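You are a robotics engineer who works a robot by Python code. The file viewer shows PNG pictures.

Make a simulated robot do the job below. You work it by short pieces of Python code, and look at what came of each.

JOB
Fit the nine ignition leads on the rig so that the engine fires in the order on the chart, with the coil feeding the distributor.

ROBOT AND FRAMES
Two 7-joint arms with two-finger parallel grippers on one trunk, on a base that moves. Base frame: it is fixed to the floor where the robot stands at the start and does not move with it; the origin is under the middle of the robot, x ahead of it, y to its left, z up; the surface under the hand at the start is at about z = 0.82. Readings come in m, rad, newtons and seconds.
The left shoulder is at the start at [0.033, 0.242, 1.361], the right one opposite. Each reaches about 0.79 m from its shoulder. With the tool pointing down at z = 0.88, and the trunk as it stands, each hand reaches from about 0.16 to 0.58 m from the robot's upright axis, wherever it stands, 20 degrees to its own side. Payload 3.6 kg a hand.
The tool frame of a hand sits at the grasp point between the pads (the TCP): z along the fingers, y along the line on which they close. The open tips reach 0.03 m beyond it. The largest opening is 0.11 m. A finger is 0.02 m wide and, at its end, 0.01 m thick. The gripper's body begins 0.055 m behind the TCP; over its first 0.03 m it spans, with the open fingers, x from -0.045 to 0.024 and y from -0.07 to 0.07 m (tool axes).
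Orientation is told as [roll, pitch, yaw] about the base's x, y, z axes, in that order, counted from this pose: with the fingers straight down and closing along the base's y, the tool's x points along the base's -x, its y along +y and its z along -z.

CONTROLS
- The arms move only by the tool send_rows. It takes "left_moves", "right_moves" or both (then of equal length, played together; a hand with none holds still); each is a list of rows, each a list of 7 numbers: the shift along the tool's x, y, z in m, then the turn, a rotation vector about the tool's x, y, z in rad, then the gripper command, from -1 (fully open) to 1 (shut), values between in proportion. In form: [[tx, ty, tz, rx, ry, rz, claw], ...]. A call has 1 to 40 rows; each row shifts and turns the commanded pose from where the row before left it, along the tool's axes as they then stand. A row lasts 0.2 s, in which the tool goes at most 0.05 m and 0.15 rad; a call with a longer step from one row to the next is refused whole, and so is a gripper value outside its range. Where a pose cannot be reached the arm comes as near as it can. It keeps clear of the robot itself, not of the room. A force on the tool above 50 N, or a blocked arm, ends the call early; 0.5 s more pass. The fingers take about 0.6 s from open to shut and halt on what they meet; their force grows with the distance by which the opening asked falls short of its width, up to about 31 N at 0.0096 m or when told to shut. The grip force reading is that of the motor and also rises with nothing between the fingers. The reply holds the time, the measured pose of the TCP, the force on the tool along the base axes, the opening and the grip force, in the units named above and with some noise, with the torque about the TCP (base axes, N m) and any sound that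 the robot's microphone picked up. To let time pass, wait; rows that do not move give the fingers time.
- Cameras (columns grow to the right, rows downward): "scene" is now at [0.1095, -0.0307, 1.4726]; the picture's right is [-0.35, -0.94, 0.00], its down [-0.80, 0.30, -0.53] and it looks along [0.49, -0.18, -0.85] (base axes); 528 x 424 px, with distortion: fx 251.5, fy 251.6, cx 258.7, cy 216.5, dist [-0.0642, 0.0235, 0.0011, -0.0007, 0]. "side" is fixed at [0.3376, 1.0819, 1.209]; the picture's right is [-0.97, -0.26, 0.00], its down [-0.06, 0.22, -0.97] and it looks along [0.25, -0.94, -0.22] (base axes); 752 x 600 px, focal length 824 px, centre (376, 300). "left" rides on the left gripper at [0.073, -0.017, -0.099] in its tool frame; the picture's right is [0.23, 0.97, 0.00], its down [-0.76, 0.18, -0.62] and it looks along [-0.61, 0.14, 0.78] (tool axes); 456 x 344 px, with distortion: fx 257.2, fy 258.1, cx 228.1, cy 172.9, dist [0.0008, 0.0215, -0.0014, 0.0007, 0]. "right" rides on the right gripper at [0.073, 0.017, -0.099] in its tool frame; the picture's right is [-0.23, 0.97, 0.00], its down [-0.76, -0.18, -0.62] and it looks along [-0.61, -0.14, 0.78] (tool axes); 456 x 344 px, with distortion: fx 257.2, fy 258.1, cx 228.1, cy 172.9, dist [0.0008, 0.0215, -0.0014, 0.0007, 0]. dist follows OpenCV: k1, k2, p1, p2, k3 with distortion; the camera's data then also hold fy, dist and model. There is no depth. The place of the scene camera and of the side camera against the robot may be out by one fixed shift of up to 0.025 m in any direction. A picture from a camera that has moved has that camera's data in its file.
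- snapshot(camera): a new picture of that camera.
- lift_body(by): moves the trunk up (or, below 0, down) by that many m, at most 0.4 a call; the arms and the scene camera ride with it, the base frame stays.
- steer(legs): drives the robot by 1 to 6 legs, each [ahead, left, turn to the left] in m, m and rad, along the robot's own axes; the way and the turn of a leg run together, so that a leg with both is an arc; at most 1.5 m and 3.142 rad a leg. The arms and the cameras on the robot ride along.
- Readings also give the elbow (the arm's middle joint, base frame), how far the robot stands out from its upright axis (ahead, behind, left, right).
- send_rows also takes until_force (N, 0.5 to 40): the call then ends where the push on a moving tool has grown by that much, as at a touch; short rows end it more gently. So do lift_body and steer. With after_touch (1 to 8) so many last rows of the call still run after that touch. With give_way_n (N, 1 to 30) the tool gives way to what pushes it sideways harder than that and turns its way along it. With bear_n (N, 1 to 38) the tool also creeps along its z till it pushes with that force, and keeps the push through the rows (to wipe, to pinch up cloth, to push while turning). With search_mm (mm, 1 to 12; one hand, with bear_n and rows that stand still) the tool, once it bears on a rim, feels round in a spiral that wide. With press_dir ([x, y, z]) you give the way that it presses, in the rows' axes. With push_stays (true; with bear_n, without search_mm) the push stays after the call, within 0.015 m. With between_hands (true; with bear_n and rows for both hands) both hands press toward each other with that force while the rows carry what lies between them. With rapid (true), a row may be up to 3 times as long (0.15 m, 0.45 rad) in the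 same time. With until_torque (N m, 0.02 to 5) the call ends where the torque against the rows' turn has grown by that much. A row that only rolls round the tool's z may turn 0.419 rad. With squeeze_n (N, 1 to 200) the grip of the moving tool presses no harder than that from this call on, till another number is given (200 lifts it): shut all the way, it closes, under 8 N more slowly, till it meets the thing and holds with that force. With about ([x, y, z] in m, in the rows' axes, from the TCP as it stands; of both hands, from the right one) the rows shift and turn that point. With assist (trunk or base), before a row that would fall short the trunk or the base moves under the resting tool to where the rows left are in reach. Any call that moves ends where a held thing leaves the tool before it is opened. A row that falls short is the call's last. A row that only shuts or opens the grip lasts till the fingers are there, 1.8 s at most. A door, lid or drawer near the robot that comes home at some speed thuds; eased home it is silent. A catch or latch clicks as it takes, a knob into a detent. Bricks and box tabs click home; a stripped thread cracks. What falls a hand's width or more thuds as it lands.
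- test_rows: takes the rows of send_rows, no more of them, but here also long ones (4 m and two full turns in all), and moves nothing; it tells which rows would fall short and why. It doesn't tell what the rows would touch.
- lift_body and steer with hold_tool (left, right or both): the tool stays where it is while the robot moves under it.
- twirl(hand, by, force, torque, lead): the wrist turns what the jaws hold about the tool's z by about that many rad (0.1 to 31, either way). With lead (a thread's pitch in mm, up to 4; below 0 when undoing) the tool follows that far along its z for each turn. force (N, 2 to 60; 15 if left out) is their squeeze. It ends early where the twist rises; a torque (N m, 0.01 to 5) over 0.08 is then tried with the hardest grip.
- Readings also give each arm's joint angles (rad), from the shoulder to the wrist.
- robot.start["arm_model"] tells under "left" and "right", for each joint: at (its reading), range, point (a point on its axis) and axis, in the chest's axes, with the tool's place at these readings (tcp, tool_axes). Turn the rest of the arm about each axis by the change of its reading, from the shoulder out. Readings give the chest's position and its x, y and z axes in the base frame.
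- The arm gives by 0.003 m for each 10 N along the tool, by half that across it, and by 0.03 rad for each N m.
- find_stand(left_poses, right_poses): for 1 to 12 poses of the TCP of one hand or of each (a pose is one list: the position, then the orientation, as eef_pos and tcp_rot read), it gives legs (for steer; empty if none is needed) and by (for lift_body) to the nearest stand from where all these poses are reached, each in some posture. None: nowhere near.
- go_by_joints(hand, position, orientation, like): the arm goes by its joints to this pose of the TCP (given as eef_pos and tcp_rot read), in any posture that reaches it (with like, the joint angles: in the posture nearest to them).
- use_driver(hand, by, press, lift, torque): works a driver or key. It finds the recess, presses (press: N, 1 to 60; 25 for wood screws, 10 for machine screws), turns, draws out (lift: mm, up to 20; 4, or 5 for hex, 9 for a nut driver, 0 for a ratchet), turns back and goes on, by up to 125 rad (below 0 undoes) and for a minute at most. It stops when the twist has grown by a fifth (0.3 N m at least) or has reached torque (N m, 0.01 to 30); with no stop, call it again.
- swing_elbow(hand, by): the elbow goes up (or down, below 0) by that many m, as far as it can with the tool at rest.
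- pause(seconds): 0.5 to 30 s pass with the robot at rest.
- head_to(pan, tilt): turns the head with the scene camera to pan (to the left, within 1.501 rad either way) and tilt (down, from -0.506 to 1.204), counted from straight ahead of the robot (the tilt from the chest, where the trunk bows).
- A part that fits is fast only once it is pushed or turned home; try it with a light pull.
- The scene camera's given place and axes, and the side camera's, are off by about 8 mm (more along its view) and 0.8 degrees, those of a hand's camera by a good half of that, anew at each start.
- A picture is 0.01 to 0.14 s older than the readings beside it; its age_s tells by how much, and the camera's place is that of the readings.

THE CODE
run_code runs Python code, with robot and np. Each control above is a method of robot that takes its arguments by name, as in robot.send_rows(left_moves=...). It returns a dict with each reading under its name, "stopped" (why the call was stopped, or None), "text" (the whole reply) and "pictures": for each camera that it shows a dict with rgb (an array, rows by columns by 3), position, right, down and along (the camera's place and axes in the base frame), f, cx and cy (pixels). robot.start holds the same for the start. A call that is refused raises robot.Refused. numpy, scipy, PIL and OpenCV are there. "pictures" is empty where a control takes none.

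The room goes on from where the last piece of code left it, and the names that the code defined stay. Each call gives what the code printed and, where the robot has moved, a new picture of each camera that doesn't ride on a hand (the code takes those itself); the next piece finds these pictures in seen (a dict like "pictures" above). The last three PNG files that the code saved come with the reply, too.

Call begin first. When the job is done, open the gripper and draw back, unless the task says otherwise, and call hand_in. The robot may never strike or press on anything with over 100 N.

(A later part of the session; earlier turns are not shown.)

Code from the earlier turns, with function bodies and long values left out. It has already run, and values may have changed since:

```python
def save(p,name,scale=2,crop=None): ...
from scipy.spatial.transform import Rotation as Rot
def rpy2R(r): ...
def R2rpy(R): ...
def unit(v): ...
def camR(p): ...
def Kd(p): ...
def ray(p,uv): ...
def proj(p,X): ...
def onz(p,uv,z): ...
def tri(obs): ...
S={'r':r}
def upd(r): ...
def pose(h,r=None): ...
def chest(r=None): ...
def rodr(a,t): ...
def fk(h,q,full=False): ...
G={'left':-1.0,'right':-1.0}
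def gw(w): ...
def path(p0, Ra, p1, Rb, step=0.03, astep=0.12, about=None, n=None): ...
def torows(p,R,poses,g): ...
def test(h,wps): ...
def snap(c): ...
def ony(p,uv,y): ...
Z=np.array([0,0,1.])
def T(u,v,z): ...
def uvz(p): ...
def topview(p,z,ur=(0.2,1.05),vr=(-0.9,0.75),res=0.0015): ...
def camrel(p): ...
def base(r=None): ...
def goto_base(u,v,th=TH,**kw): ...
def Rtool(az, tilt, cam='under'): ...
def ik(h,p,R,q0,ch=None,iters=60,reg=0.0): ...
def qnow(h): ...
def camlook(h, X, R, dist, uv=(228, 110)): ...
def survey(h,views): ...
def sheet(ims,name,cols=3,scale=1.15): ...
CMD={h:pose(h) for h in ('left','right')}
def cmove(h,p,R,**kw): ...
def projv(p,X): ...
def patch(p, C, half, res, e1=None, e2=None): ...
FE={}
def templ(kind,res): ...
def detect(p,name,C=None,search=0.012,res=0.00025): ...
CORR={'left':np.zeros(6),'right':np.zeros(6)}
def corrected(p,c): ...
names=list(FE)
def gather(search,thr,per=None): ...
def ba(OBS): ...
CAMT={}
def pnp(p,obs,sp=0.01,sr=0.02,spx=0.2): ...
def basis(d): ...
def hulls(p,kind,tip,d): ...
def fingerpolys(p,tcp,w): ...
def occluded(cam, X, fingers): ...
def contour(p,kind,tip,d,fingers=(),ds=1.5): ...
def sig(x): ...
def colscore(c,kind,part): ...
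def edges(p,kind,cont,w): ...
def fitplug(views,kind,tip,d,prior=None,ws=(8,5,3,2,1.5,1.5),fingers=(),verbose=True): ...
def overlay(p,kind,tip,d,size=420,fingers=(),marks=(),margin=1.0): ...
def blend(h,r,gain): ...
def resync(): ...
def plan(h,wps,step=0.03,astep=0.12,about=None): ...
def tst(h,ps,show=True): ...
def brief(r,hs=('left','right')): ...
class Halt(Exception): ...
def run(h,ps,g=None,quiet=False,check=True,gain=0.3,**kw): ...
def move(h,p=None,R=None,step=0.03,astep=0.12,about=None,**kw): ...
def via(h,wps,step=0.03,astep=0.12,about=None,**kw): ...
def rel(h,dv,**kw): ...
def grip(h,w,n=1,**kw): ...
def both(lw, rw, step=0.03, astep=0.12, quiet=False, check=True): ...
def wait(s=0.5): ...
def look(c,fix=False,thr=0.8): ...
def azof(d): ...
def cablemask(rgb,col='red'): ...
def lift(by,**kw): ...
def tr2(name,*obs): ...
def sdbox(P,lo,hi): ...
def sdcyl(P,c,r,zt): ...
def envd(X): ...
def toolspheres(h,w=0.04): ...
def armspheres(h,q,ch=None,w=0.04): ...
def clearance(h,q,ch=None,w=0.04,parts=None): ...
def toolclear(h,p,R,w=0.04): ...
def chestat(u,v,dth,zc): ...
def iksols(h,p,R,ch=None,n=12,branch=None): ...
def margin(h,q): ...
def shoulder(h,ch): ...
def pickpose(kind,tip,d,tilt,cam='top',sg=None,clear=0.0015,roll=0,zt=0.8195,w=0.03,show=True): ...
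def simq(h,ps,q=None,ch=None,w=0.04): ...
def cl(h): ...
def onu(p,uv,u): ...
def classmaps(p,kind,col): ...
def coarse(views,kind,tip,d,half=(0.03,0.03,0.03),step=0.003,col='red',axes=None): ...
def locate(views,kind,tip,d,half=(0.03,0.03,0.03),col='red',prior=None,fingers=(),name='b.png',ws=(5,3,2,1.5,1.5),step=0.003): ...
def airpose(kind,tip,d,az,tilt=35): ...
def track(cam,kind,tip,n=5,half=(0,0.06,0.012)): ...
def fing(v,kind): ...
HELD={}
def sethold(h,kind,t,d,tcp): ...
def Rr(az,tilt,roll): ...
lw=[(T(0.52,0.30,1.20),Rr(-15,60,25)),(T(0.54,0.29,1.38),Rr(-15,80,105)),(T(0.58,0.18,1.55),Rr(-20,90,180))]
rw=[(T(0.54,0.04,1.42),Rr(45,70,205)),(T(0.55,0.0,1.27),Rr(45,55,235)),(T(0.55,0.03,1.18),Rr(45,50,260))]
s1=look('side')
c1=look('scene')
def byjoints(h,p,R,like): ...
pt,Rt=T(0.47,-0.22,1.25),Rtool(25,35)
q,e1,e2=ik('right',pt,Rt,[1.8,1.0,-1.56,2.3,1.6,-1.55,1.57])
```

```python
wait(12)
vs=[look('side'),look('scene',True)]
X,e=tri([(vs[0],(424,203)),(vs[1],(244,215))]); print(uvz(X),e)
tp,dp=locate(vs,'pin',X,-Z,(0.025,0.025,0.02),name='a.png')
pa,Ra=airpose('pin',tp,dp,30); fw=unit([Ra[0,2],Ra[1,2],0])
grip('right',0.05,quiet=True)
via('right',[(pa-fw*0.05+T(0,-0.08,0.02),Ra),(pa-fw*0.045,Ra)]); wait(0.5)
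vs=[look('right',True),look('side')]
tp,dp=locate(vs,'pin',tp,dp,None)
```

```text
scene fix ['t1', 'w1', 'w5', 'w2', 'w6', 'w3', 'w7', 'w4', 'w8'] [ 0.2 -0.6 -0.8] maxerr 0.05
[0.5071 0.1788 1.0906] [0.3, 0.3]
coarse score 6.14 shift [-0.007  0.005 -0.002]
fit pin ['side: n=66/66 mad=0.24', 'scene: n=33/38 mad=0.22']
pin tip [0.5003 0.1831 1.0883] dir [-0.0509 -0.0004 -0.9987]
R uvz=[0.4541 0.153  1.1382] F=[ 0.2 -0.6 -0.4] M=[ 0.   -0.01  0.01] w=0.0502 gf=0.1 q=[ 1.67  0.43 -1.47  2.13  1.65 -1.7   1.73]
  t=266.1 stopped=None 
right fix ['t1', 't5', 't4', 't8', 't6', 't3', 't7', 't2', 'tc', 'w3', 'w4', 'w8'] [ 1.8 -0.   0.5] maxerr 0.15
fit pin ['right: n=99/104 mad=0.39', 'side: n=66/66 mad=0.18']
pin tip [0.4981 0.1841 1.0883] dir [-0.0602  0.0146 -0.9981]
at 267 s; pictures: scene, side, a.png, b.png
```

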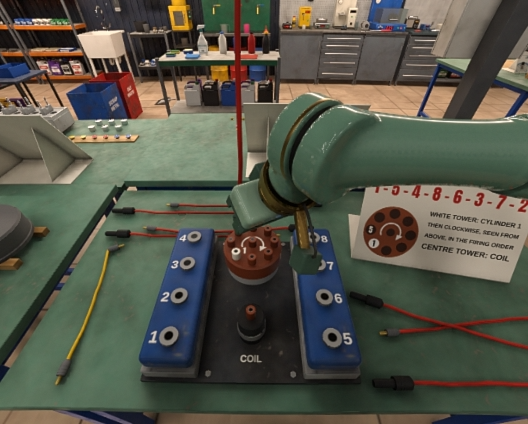

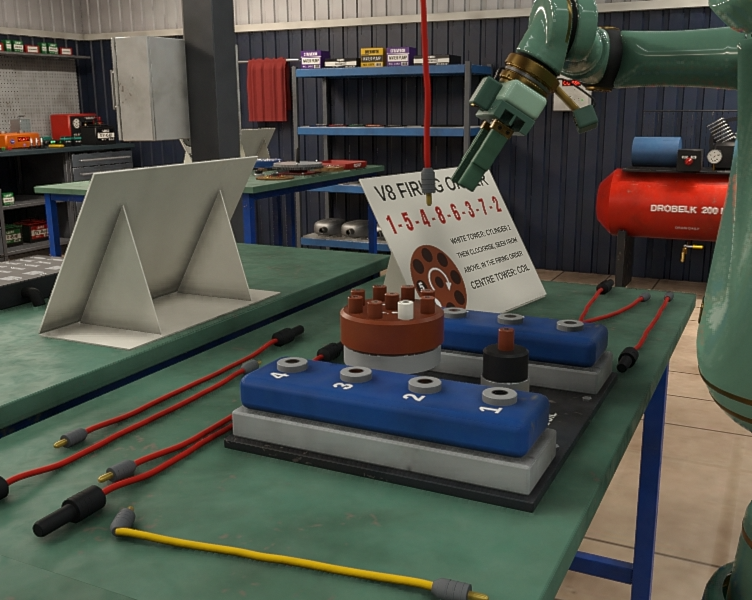

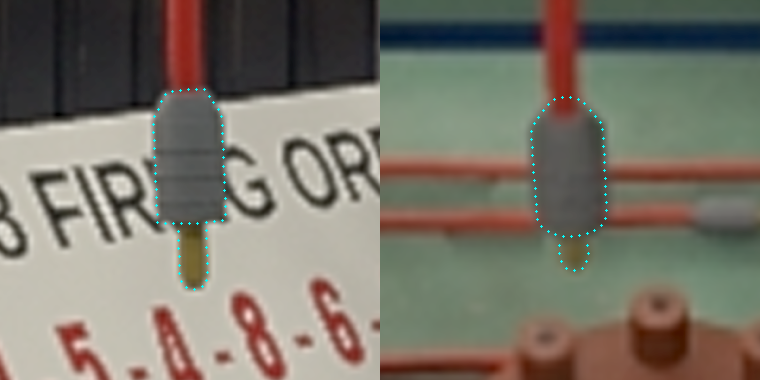

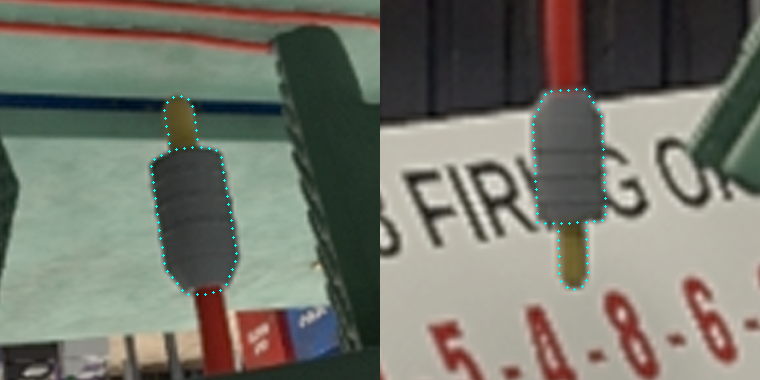

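```python
wait(4)
vs=[look('right',True),look('side')]
tp,dp=locate(vs,'pin',tp,dp,None,name=None)
pa,Ra=airpose('pin',tp,dp,30)
move('right',pa,Ra,step=0.012,quiet=True)
grip('right',0.026,2,quiet=True); grip('right',0); wait(0.5)
vs=[look('right',True),look('side')]
tp,dp=locate(vs,'pin',tp,dp,None,fingers=fing(vs[0],'pin'))
sethold('right','pin',tp,dp,vs[0]['tcp'])
save(vs[0],'a.png',2)
def resid_report(views,kind,tip,d,fingers=()):
    for p in views:
        cont=contour(p,kind,tip,d,fingers); E,wt=edges(p,kind,cont,2); X,P,N,K=cont
        e=((E-P)*N).sum(1)*np.linalg.norm(tip-p['position'])/p['f']*1000; s=(tip-X)@d*1000
        bins=[-1,0.5,2.9,15.9,16.1,39.9,45.9,47] if kind=='pin' else [-1,0.1,2.1,39.9,40.1,73.9,79.9,81]
        print(p.get('cam'),[(a,b,int(m.sum()),round(float(np.median(e[m])),2)) for a,b in zip(bins[:-1],bins[1:]) for m in [(s>=a)&(s<b)&(wt>0.3)] if m.any()])
resid_report(vs,'pin',tp,dp,fing(vs[0],'pin'))
```

```text
right fix ['t1', 't5', 't4', 't8', 't6', 't3', 't7', 't2', 'tc', 'w3', 'w4', 'w8'] [1.8 0.  0.5] maxerr 0.19
fit pin ['right: n=100/104 mad=0.42', 'side: n=66/66 mad=0.23']
pin tip [0.4979 0.1838 1.0883] dir [-0.0606  0.0081 -0.9981]
R uvz=[0.4884 0.1752 1.1369] F=[-0.1 -0.1 -0.2] M=[-0.02 -0.05 -0.02] w=0.015 gf=31.0 q=[ 1.65  0.35 -1.45  1.96  1.62 -1.66  1.61]
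  t=273.5 stopped=None 
right fix ['t5', 't4', 't8', 't6', 't3', 'tc', 'w4'] [-0.7  0.7 -0.3] maxerr 0.1
fit pin ['right: n=66/92 mad=0.20', 'side: n=45/46 mad=0.28']
pin tip [0.4985 0.1835 1.0878] dir [-0.0693  0.009  -0.9976]
in hand right ('pin', array([0.0151, 0.0003, 0.048 ]), array([0.5781, 0.0074, 0.8159])) angle 35.3
right [(-1, 0.5, 3, 0.03), (0.5, 2.9, 8, -0.18), (2.9, 15.9, 17, 0.1), (15.9, 16.1, 19, 0.13), (16.1, 39.9, 12, 0.14), (39.9, 45.9, 6, -0.0), (45.9, 47, 3, 0.26)]
side [(-1, 0.5, 3, -0.57), (0.5, 2.9, 2, -0.41), (2.9, 15.9, 13, 0.07), (15.9, 16.1, 9, 0.14), (16.1, 39.9, 11, 0.23), (39.9, 45.9, 4, 0.77), (45.9, 47, 4, 0.43)]
at 274 s; pictures: scene, side, b.png, a.png
```

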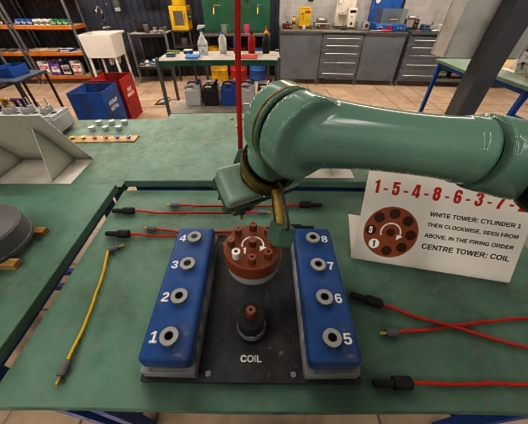

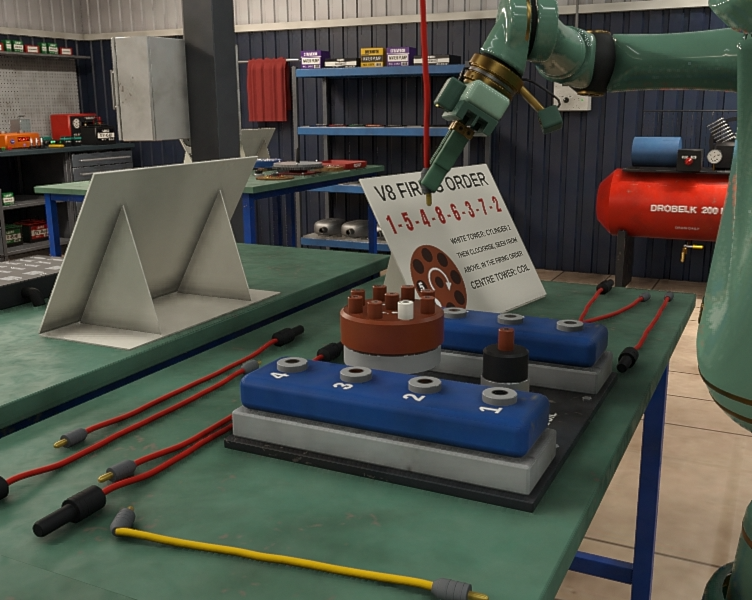

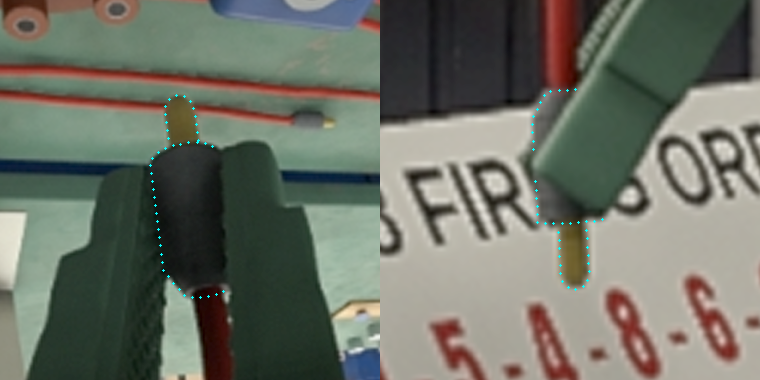

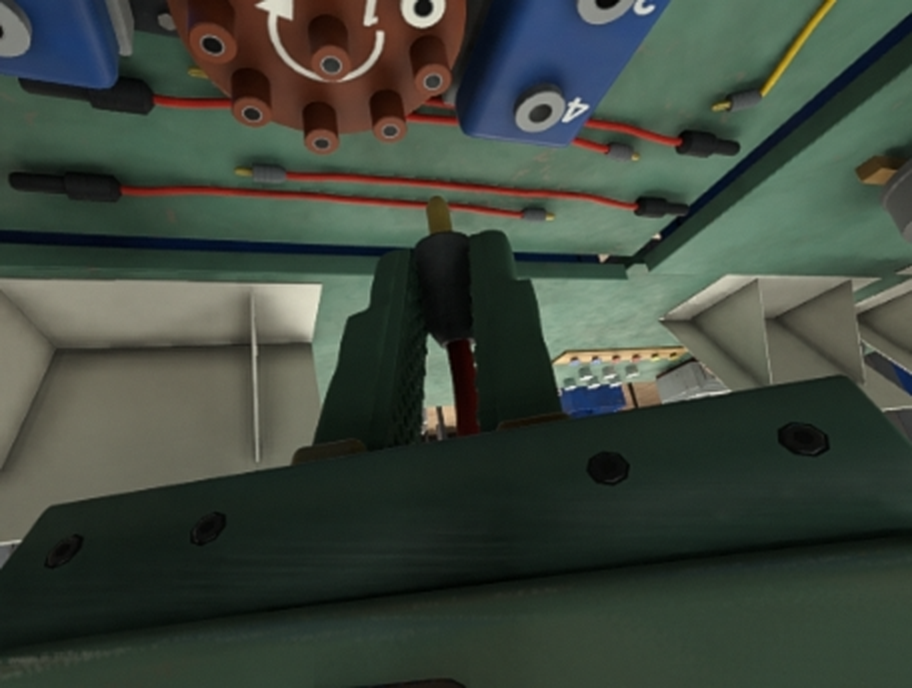

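```python
def inspose(h,name,az,above):
    kind,t,d=HELD[h]; tl=np.degrees(np.arctan2(d[0],d[2])); R=Rtool(az,tl); dw=R@d; ax=np.cross(dw,-Z)
    R=Rot.from_rotvec(ax).as_matrix()@R; return FE[name]+Z*above-R@t,R
def tipof(h,tcp=None):
    p,R=tcp or CMD[h]; kind,t,d=HELD[h]; return p+R@t,R@d
def measure(h,others=('side',),name='b.png',marks=(),update=True,tight=True):
    kind=HELD[h][0]; vs=[look(h,True)]+[look(c,c!='side') for c in others]; tcp=vs[0]['tcp']; t0,d0=tipof(h,tcp); fg=fing(vs[0],kind)
    def prior(t,d):
        return np.r_[(d@tcp[1][:,1])/0.004,((t-tcp[0])@tcp[1][:,1])/0.001,(t-t0)/0.002,(d-d0)/0.03]
    t,d=fitplug(vs,kind,t0,d0,prior,(4,2.5,1.5,1.5),fg)
    if update: sethold(h,kind,t,d,tcp)
    if name: sheet([overlay(q,kind,t,d,480,fg,marks,1.1) for q in vs],name,len(vs),1)
    S['vs']=vs; return t,d
def hover(h,name,above=0.004,others=('side',),n=3,tol=0.0003):
    for i in range(n):
        wait(0.5); t,d=measure(h,others,marks=[FE[name]]); e=FE[name]+Z*above-t; ang=np.degrees(np.arccos(-d[2]))
        print(' -> err mm',(uvz(e)*1000).round(2),'tilt',ang.round(2),uvz(d))
        if np.linalg.norm(e[:2])<tol and ang<1.0: break
        if i==n-1: break
        p,R=CMD[h]; Q=Rot.from_rotvec(np.cross(d,-Z)).as_matrix() if ang>0.7 else np.eye(3); tl=HELD[h][1]
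        move(h,p+R@tl+e-Q@R@tl,Q@R,quiet=True,gain=0,check=False,step=0.01)
    return e
pr,Rr_=inspose('right','t4',15,0.05)
lw=[(T(0.60,0.27,1.45),Rr(-20,85,140)),(T(0.60,0.38,1.27),Rr(-20,70,80))]
both(lw,[(None,None),(pr,Rr_)],step=0.02,astep=0.1)
move('right',*inspose('right','t4',15,0.006),step=0.015)
e=hover('right','t4')
```

```text
L uvz=[0.5992 0.3796 1.2715] F=[ 0.3 -0.1 -0.2] M=[-0.02  0.01  0.04] w=0.0231 gf=31.2 q=[ 1.85  1.1  -1.53  2.07  1.09 -0.93 -0.18]
R uvz=[0.5763 0.1981 1.0655] F=[-0.6 -0.3  0.2] M=[ 0.02 -0.04 -0.05] w=0.015 gf=31.0 q=[ 1.54  0.16 -1.54  1.57  1.36 -1.61  1.67]
  t=278.4 stopped=None 
R uvz=[0.5761 0.1995 1.0239] F=[-0.9  0.5 -0.1] M=[ 0.04 -0.04  0.02] w=0.015 gf=30.8 q=[ 1.46  0.16 -1.57  1.55  1.25 -1.54  1.66]
  t=280.1 stopped=None 
right fix ['t5', 't4', 't8', 't6', 't3', 'tc', 'w4'] [ 0.4  0.6 -0.5] maxerr 0.1
fit pin ['right: n=62/91 mad=0.16', 'side: n=34/34 mad=0.36']
in hand right ('pin', array([0.0149, 0.0004, 0.048 ]), array([0.5584, 0.0062, 0.8295])) angle 33.9
 -> err mm [ 1.99 -0.67 -3.03] tilt 1.37 [ 0.0225  0.0082 -0.9997]
right fix ['t5', 't4', 't8', 't6', 't3', 'tc', 'w4'] [ 0.4  0.4 -0.6] maxerr 0.13
fit pin ['right: n=63/92 mad=0.21', 'side: n=31/32 mad=0.41']
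in hand right ('pin', array([0.0148, 0.0004, 0.0482]), array([0.5613, 0.0093, 0.8276])) angle 34.1
 -> err mm [-0.73 -0.06  0.14] tilt 0.13 [ 0.0003  0.0022 -1.    ]
right fix ['t5', 't8', 't6', 't3', 'tc', 'w4'] [ 0.4  0.4 -0.5] maxerr 0.14
fit pin ['right: n=63/92 mad=0.23', 'side: n=30/32 mad=0.36']
in hand right ('pin', array([0.0147, 0.0004, 0.0483]), array([0.5615, 0.0102, 0.8274])) angle 34.2
 -> err mm [-0.77 -0.07  0.22] tilt 0.16 [-0.0004  0.0028 -1.    ]
at 283 s; pictures: scene, side, b.png
```

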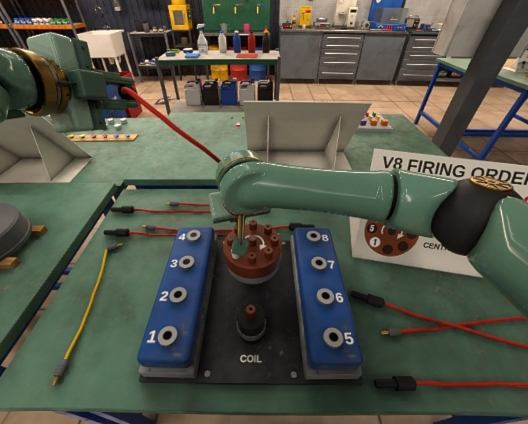

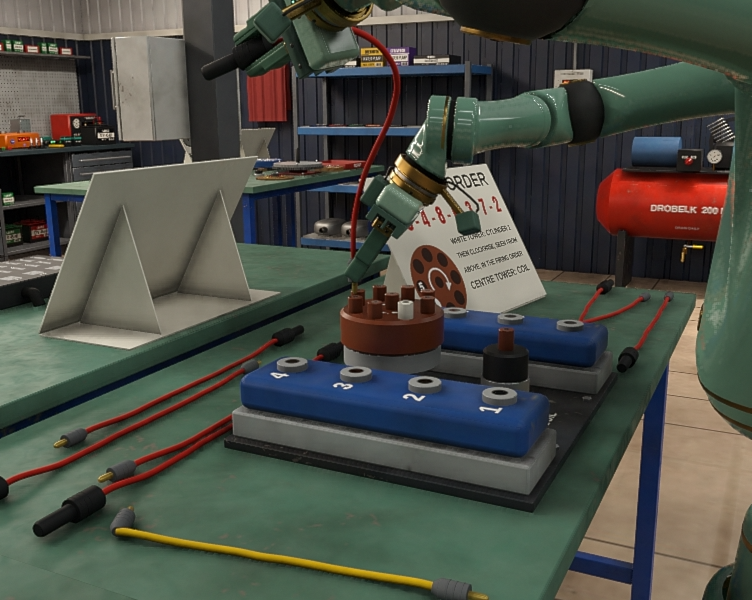

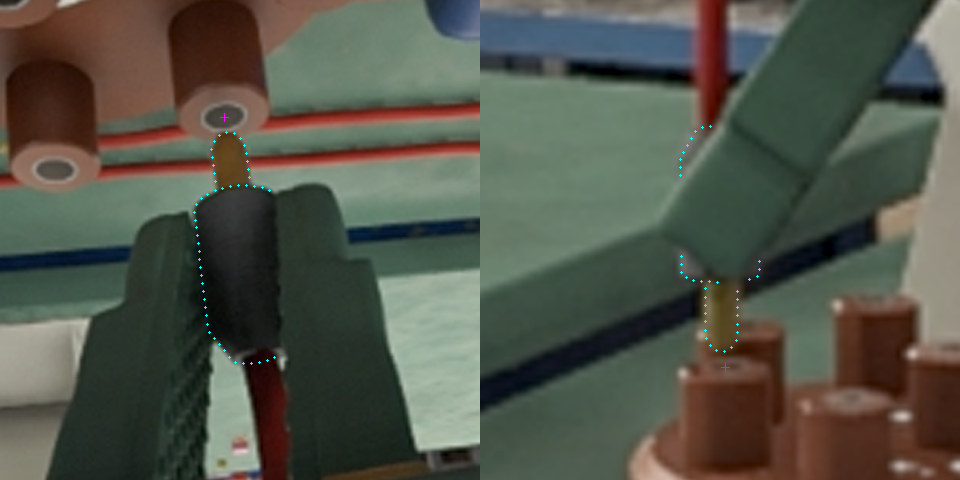

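```python
def extra(r): return ' | '.join(l for l in r['text'].split('\n') if not l.startswith(('left_','right_','time_s','trunk travel','robot x','stands out','chest','head pan')) and 'joints allow' not in l)
def probe(h,name,dzs,fmax=12):
    for dz in dzs:
        p,R=CMD[h]; r=run(h,path(p,R,p-Z*dz,R,0.003)+[(p-Z*dz,R)]*2,quiet=True,check=False,gain=0,until_force=fmax)
        t,d=tipof(h,pose(h)); F=uvz(r[h+'_contact_force']); print('tip-hole mm',(uvz(t-FE[name])*1000).round(1),'F',F.round(1),'M',uvz(r[h+'_wrist_torque']).round(2),r['stopped'],extra(r))
        if r['stopped'] or F[2]>fmax: break
    return r
r=probe('right','t4',[0.003,0.003,0.003,0.003])
t,d=measure('right',marks=[FE['t4']],update=False); print(uvz(t-FE['t4'])*1000)
```

```text
tip-hole mm [-0.1 -0.1 -0.1] F [-0.5 -0.6 -0.2] M [-0.   -0.03 -0.01] None 
tip-hole mm [ 0.8  0.2 -3.6] F [-0.8 -0.9  0. ] M [ 0.   -0.05  0.  ] None 
tip-hole mm [ 1.   1.  -4.7] F [-0.6 -0.   1.3] M [0.05 0.   0.01] None 
tip-hole mm [ 2.5  1.2 -6.8] F [-0.7 -0.2  4.6] M [ 0.03 -0.04 -0.03] None 
right fix ['t5', 't6', 't3', 'tc', 'w4'] [-0.8 -0.5 -0.7] maxerr 0.25
fit pin ['right: n=52/95 mad=0.31', 'side: n=25/33 mad=0.41']
[-1.1958 -0.0678 -6.2227]
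at 286 s; pictures: scene, side, b.png
```

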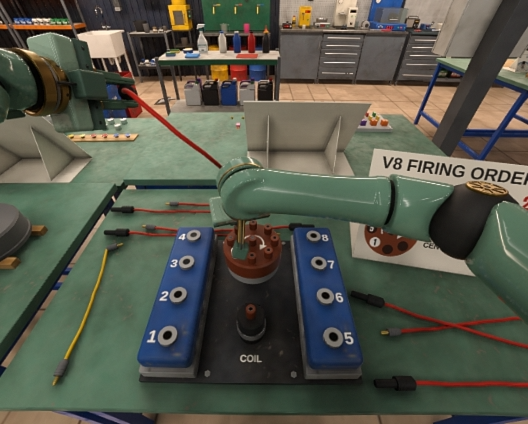

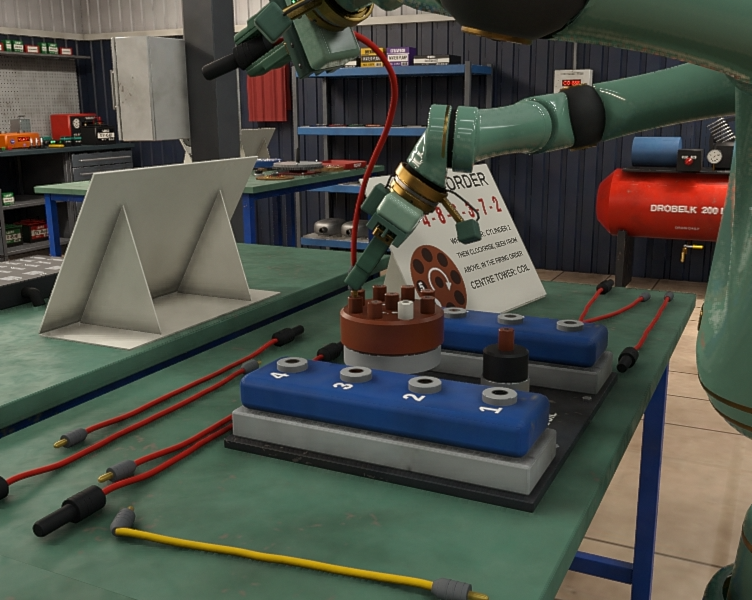

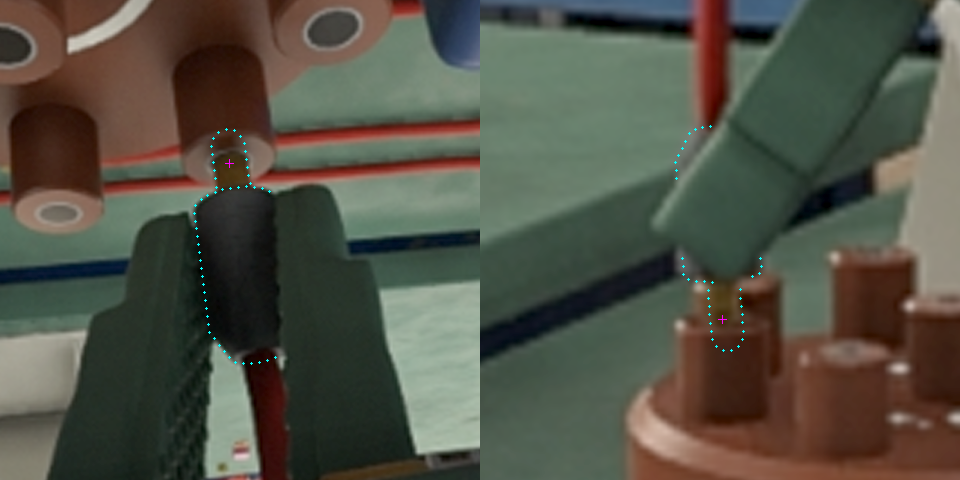

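```python
r=probe('right','t4',[0.002]*5,fmax=20)
t,d=measure('right',marks=[FE['t4']],update=False); print(uvz(t-FE['t4'])*1000,uvz(d))
```

```text
tip-hole mm [ 1.9  0.2 -8.7] F [-0.8  0.1  2.6] M [ 0.02 -0.03 -0.03] None 
R uvz=[0.5778 0.1994 1.009 ] F=[-1.  -0.6  4.8] M=[-0.01 -0.05  0.01] w=0.015 gf=30.9 q=[ 1.44  0.14 -1.58  1.51  1.23 -1.51  1.63]
  t=288.0 stopped=None 
tip-hole mm [ 0.5  0.4 -9. ] F [-1.  -0.6  4.8] M [-0.01 -0.05  0.01] None 
tip-hole mm [  1.1   0.7 -12. ] F [-0.4 -0.5  8.2] M [-0.   -0.08  0.03] None 
tip-hole mm [  1.1  -0.1 -11.4] F [-0.5 -2.   9.3] M [-0.01 -0.15 -0.03] None 
tip-hole mm [ -0.1   0.7 -11.9] F [-0.6 -2.  11.4] M [-0.   -0.18 -0.03] None 
right fix ['t6', 'tc', 'w4'] [-0.2  0.3  0.6] maxerr 0.06
fit pin ['right: n=36/93 mad=0.22', 'side: n=18/33 mad=0.21']
[  0.2996  -0.4649 -12.515 ] [-0.0203 -0.0135 -0.9997]
at 290 s; pictures: scene, side, b.png
```

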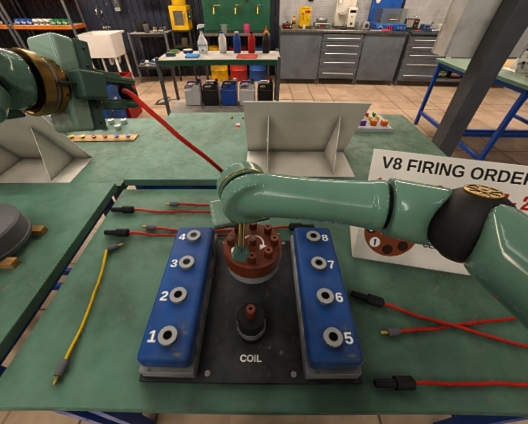

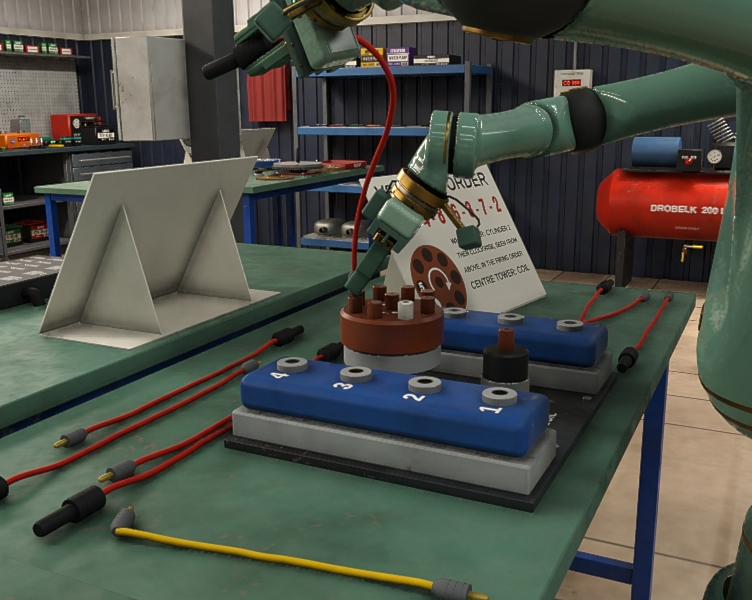

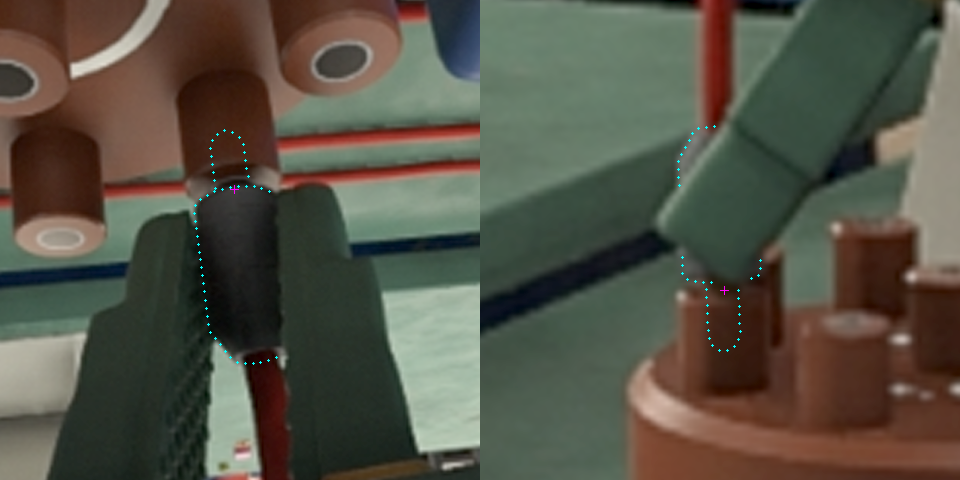

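```python
r=probe('right','t4',[0.002]*4,fmax=20)
t,d=measure('right',marks=[FE['t4']],update=False); print(uvz(t-FE['t4'])*1000,uvz(d))
```

```text
tip-hole mm [  0.5   2.4 -15.5] F [-0.7 -0.6  9.5] M [ 0.01 -0.14  0.  ] None heard: snap
tip-hole mm [  1.2  -0.2 -18.2] F [-1.2 -1.5 12.1] M [ 0.03 -0.19  0.02] None 
tip-hole mm [  1.4  -0.2 -18.1] F [-0.3 -2.3 14.9] M [ 0.01 -0.15 -0.02] None 
R uvz=[0.5782 0.1985 0.9996] F=[-0.4 -2.3 18.5] M=[ 0.1  -0.25 -0.05] w=0.015 gf=30.8 q=[ 1.42  0.14 -1.6   1.49  1.2  -1.48  1.63]
  t=293.7 stopped=None 
tip-hole mm [  1.3  -0.2 -18.2] F [-0.4 -2.3 18.5] M [ 0.1  -0.25 -0.05] None 
right fix ['tc', 'w4'] [-0.3  0.7  0.3] maxerr 0.04
fit pin ['right: n=31/93 mad=0.24', 'side: n=17/34 mad=0.14']
[ -0.7796  -0.6459 -16.2047] [-0.0434 -0.0209 -0.9988]
at 294 s; pictures: scene, side, b.png
```

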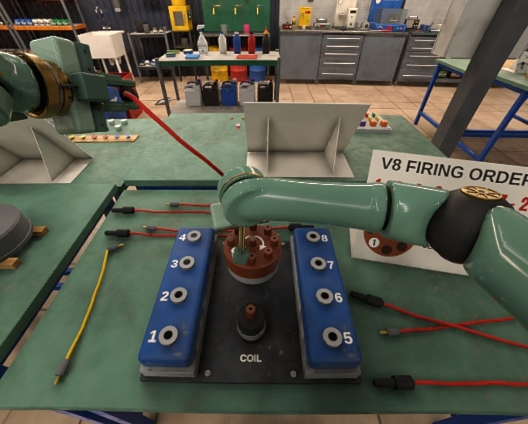

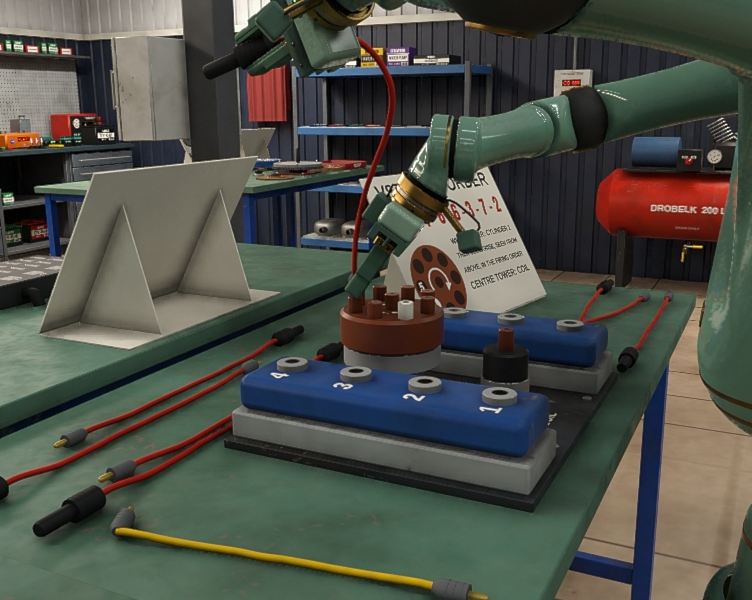

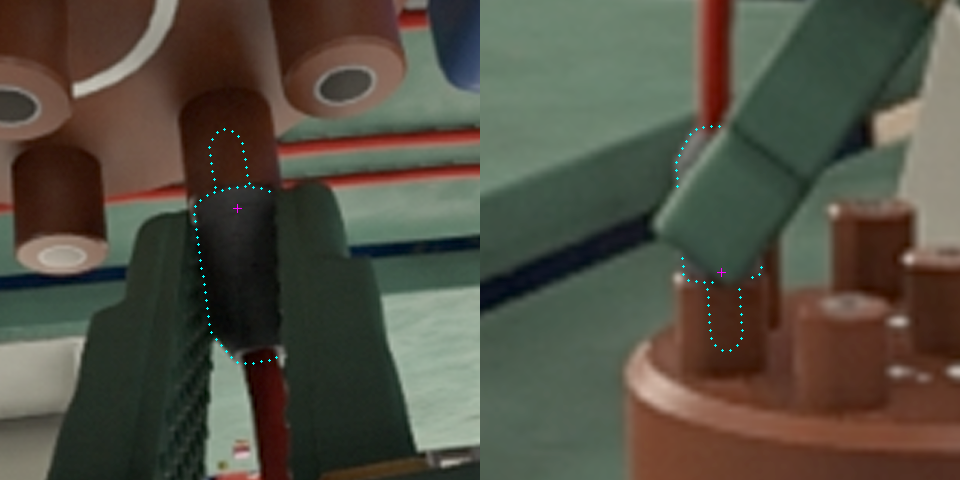

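```python
def blend(h,r,gain):
    if gain==0: return
    p,R=pose(h,r); cp,cR=CMD[h]; e=Rot.from_matrix(cR.T@R).as_rotvec()
    if gain>=1 or np.linalg.norm(p-cp)>0.004 or np.linalg.norm(e)>0.025: CMD[h]=(p,R)
    else: CMD[h]=(cp+gain*(p-cp),cR@Rot.from_rotvec(gain*e).as_matrix())
def nudge(h,dv,hold=3,step=0.003,**kw):
    p,R=CMD[h]; ps=path(p,R,p+dv,R,step)+[(p+dv,R)]*hold
    r=upd(robot.send_rows(**{h+'_moves':torows(p,R,ps,G[h])},**kw)); CMD[h]=(p+dv,R)
    if r['stopped']: CMD[h]=pose(h)
    return r,uvz(r[h+'_contact_force'])
def unload(h,name,pull=-2.5):
    F=uvz(S['r'][h+'_contact_force'])
    for i in range(12):
        if F[2]<pull: break
        r,F=nudge(h,Z*float(np.clip((F[2]-pull)*0.0003,0.0012,0.004)))
        print('  up: depth',round((tipof(h,pose(h))[0]-FE[name])[2]*1000,1),'F',F.round(1),extra(r))
        if (tipof(h,pose(h))[0]-FE[name])[2]>-{'pin':0.0125,'boot':0.033}[HELD[h][0]]: print('came up too far'); break
    return F
F=unload('right','t4')
```

```text
up: depth -18.2 F [ 0.3  0.8 10.3] 
  up: depth -18.2 F [-0.7  0.1  3.3] 
  up: depth -18.1 F [-0.6  2.2  0.4] 
  up: depth -15.7 F [-1.5  1.4  0.2] 
  up: depth -15.6 F [-2.9 -0.4  0.7] 
  up: depth -15.6 F [-1.7  2.2 -2.7]
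at 300 s; pictures: scene, side
```

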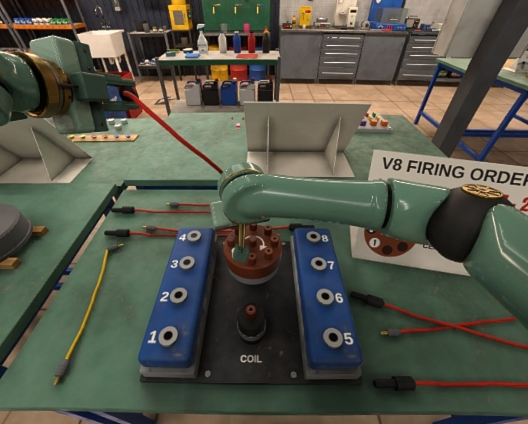

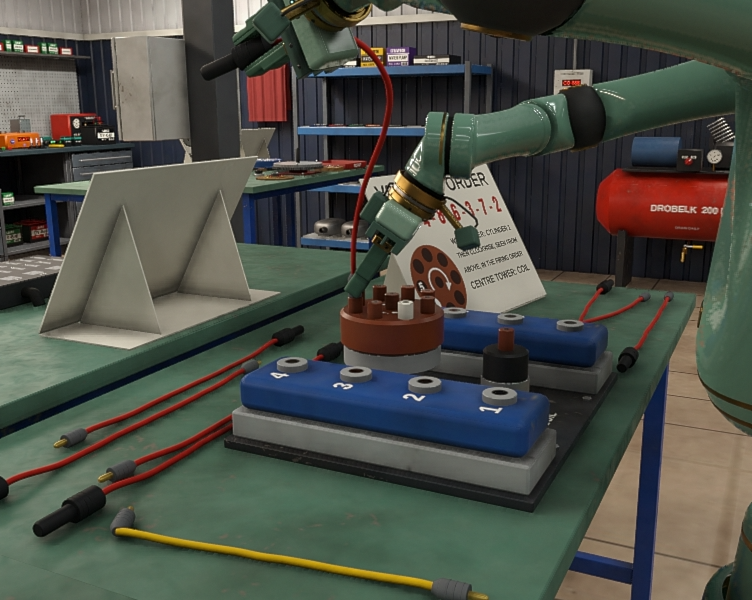

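```python
t,d=measure('right',marks=[FE['t4']],update=False,name=None); print(uvz(t-FE['t4'])*1000,uvz(d))
def reseat(h,f=8):
    for i in range(8):
        r,F=nudge(h,-Z*0.002,2); 
        if F[2]>f: break
    print('  reseat F',F.round(1),extra(r))
    r,F=nudge(h,Z*0.002,2); print('  eased F',F.round(1))
def release(h,w,back=0.06):
    r=grip(h,w,3,quiet=True); print('  opened F',uvz(r[h+'_contact_force']).round(1),'cmd-meas',(uvz(CMD[h][0]-pose(h)[0])*1000).round(1),extra(r)); CMD[h]=pose(h)
    R=CMD[h][1]; fw=unit([R[0,2],R[1,2],0])
    r=via(h,[(CMD[h][0]-R[:,2]*0.015-fw*0.012,None),(CMD[h][0]-R[:,2]*back-fw*0.02,None)],step=0.012,until_force=6)
    return r
reseat('right'); release('right',0.03)
wait(0.5); vs=[look('right',True),look('side')]
t,d=fitplug(vs,'pin',FE['t4']-Z*0.016,-Z,lambda t,d:np.r_[(t-FE['t4'])[:2]/0.001,d[:2]/0.05],(3,2,1.5)); print(uvz(t-FE['t4'])*1000,uvz(d))
sheet([overlay(q,'pin',t,d,480) for q in vs],'b.png',2,1)
```

```text
right fix ['t6', 'tc', 'w4'] [-1.7 -0.8 -0.3] maxerr 0.09
fit pin ['right: n=33/95 mad=0.10', 'side: n=19/34 mad=0.22']
[ -1.6642  -0.9372 -16.0282] [-0.0829 -0.0299 -0.9961]
  reseat F [-3.  -1.2 10.7] 
  eased F [-3.9  0.2  5.9]
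  opened F [-1.1 -0.3 -0.8] cmd-meas [-0.3 -1.8  2.4] 
R uvz=[0.528  0.1854 1.0467] F=[-0.3  0.5  0. ] M=[ 0.03 -0.    0.02] w=0.03 gf=0.0 q=[ 1.5   0.22 -1.58  1.78  1.35 -1.69  1.84]
  t=309.3 stopped=None 
right fix ['t1', 't5', 't8', 't6', 't3', 't7', 'tc', 'w4'] [ 1.5  0.4 -0.3] maxerr 0.18
fit pin ['right: n=64/89 mad=0.50', 'side: n=45/60 mad=0.58']
[ -0.8947   0.2772 -15.654 ] [-0.0324 -0.0017 -0.9995]
at 310 s; pictures: scene, side, b.png
```

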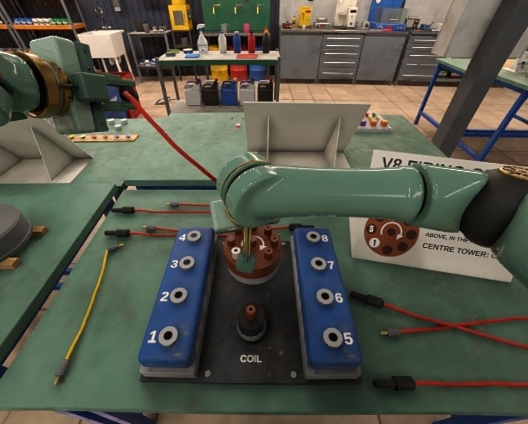

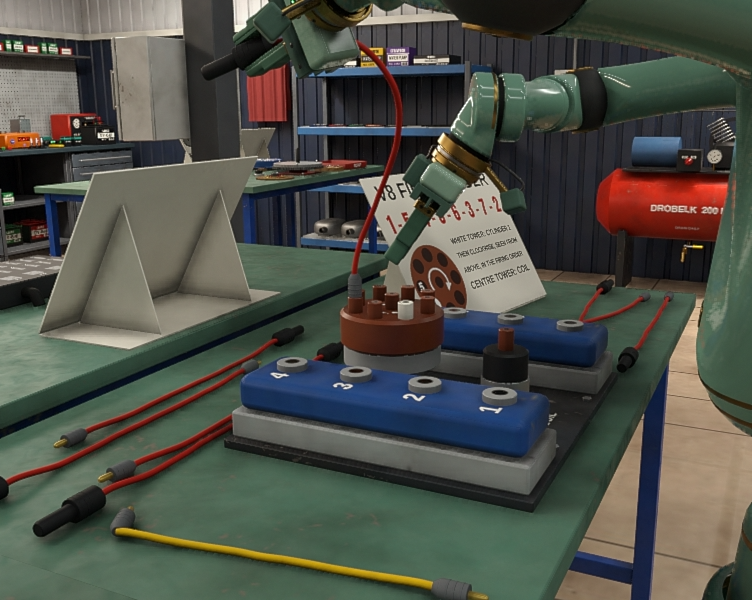

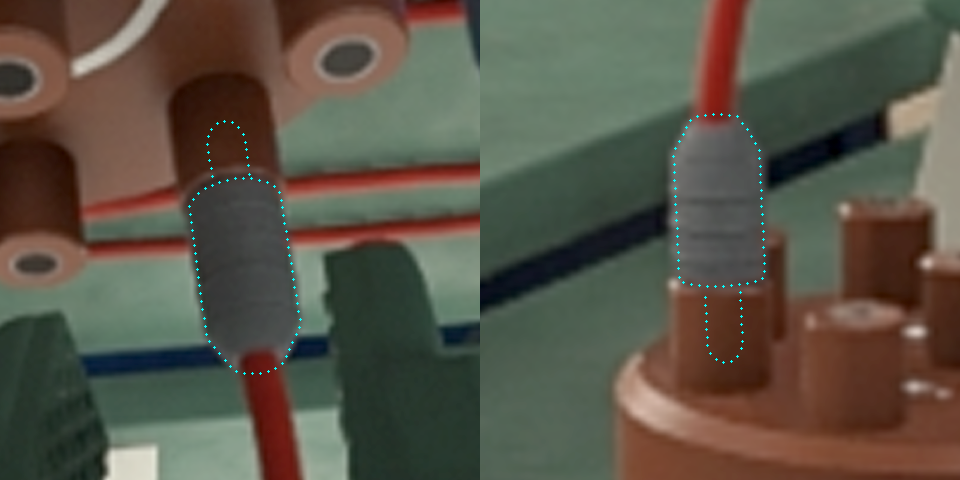

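```python
move('right',T(0.45,-0.05,1.12),Rtool(30,30),quiet=True)
pl,Rl=inspose('left','w4',-15,0.05)
wps=[(T(0.64,0.40,1.18),Rr(-18,50,35)),(pl+T(0.01,0.03,0.04),Rl),(pl,Rl)]
simq('left',plan('left',wps))
via('left',wps,step=0.02,astep=0.08)
move('left',*inspose('left','w4',-15,0.006),step=0.015)
e=hover('left','w4',n=2)
```

```text
sim left clear (0.103, 'dist', 'hand') margin 0.47 err 0.0003 q [ 1.6   0.73 -1.69  1.77  1.37 -1.24  1.29]
L uvz=[0.6041 0.324  1.0389] F=[ 0.4  1.2 -0.2] M=[0.02 0.01 0.07] w=0.0231 gf=30.9 q=[ 1.58  0.73 -1.67  1.77  1.36 -1.25  1.28]
  t=317.0 stopped=None 
L uvz=[0.6041 0.3244 0.9975] F=[-0.   1.   0.4] M=[-0.06 -0.    0.  ] w=0.0231 gf=30.9 q=[ 1.52  0.71 -1.71  1.73  1.25 -1.17  1.3 ]
  t=318.1 stopped=None 
fit boot ['left: n=142/187 mad=0.47', 'side: n=60/75 mad=0.21']
in hand left ('boot', array([ 0.0343, -0.    ,  0.0684]), array([ 0.5536, -0.0122,  0.8327])) angle 33.6
 -> err mm [ 1.85 -1.45 -2.5 ] tilt 0.47 [-0.008   0.0013 -1.    ]
fit boot ['left: n=161/202 mad=0.48', 'side: n=51/75 mad=0.33']
in hand left ('boot', array([ 0.0346, -0.0001,  0.0686]), array([ 0.5584, -0.0108,  0.8295])) angle 33.9
 -> err mm [0.17 0.2  1.89] tilt 0.81 [-0.0137  0.0038 -0.9999]
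at 320 s; pictures: scene, side, b.png
```

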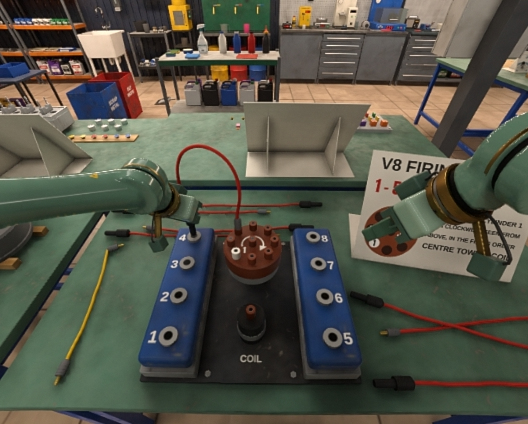

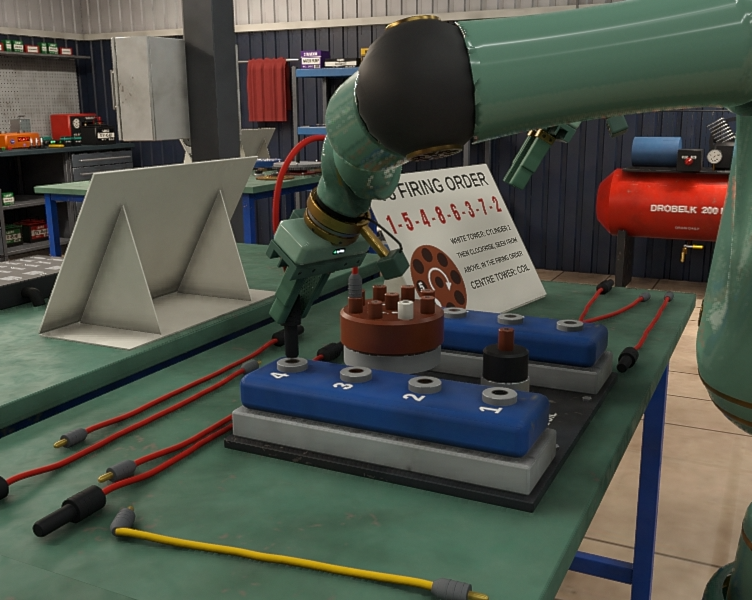

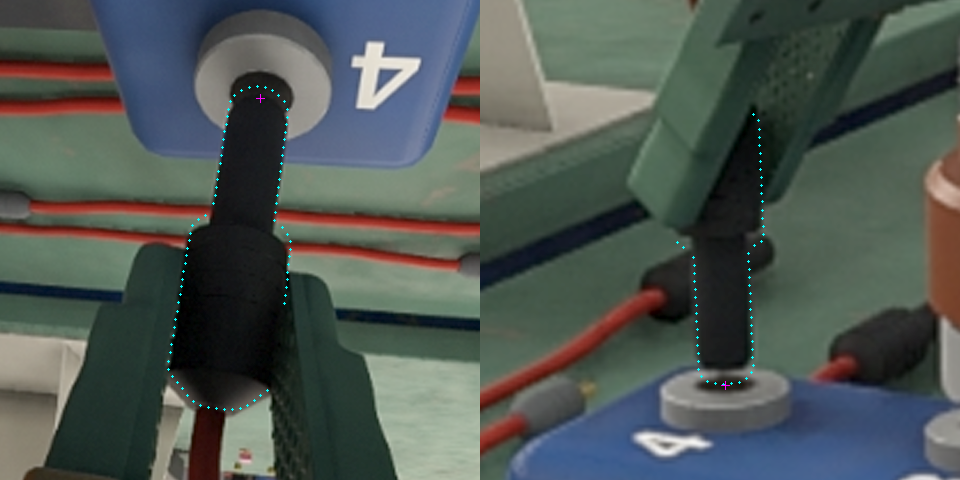

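```python
def look(c,fix=False,thr=0.8,quiet=False):
    p=snap(c); q=corrected(p,CORR[c])
    def settcp(q):
        if c in CAMT: q['tcp']=(q['position']-camR(q)@CAMT[c][1].T@CAMT[c][0],camR(q)@CAMT[c][1].T); q['w']=S['r'][c+'_width']
    settcp(q)
    if fix:
        obs=[]
        for n in names:
            if n in FILLED or (FE[n]-q['position'])@q['along']<0.05: continue
            d=detect(q,n,search=0.005)
            if d and d[1]>thr: obs.append((n,d[0]))
        for it in range(3):
            if not obs: break
            cc,e=pnp(q,obs,0.0007 if c!='scene' else 0.002,0.001 if c!='scene' else 0.003,0.1); en=np.linalg.norm(e,axis=1)
            if en.max()<0.45 or len(obs)==1: break
            obs.pop(int(en.argmax()))
        if obs:
            q=corrected(q,cc); settcp(q)
            if not quiet: print(c,'fix',' '.join(o[0] for o in obs),(cc[:3]*1000).round(1),'maxerr',np.abs(e).max().round(2))
        else: print(c,'no fix')
    return q
FILLED={'t4'}
HELD['left']=('boot',np.array([0.0326,-0.0001,0.0693]),unit([0.5456,-0.005,0.838]))
rel('left',Z*0.012,gain=0,quiet=True); wait(0.5)
t,d=measure('left',marks=[FE['w4']]); print(uvz(t-FE['w4'])*1000,uvz(d))
resid_report(S['vs'],'boot',t,d,fing(S['vs'][0],'boot'))
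```

```text
left fix w4 [ 0.2 -0.  -0. ] maxerr 0.0
fit boot ['left: n=186/214 mad=0.45', 'side: n=57/75 mad=0.39']
in hand left ('boot', array([0.0324, 0.0001, 0.0697]), array([ 0.5129, -0.0095,  0.8584])) angle 30.9
[ 1.9352 -0.6701 15.3685] [ 0.039  -0.0071 -0.9992]
left [(-1, 0.1, 8, -0.06), (0.1, 2.1, 16, -0.09), (2.1, 39.9, 58, 0.32), (39.9, 40.1, 1, -1.19), (40.1, 73.9, 70, -0.04), (73.9, 79.9, 17, -0.2), (79.9, 81, 14, -0.02)]
side [(-1, 0.1, 7, -1.54), (0.1, 2.1, 3, -0.88), (2.1, 39.9, 24, 0.38), (39.9, 40.1, 3, 0.01), (40.1, 73.9, 20, -0.28), (73.9, 79.9, 3, 0.6)]
at 321 s; pictures: scene, side, b.png
```

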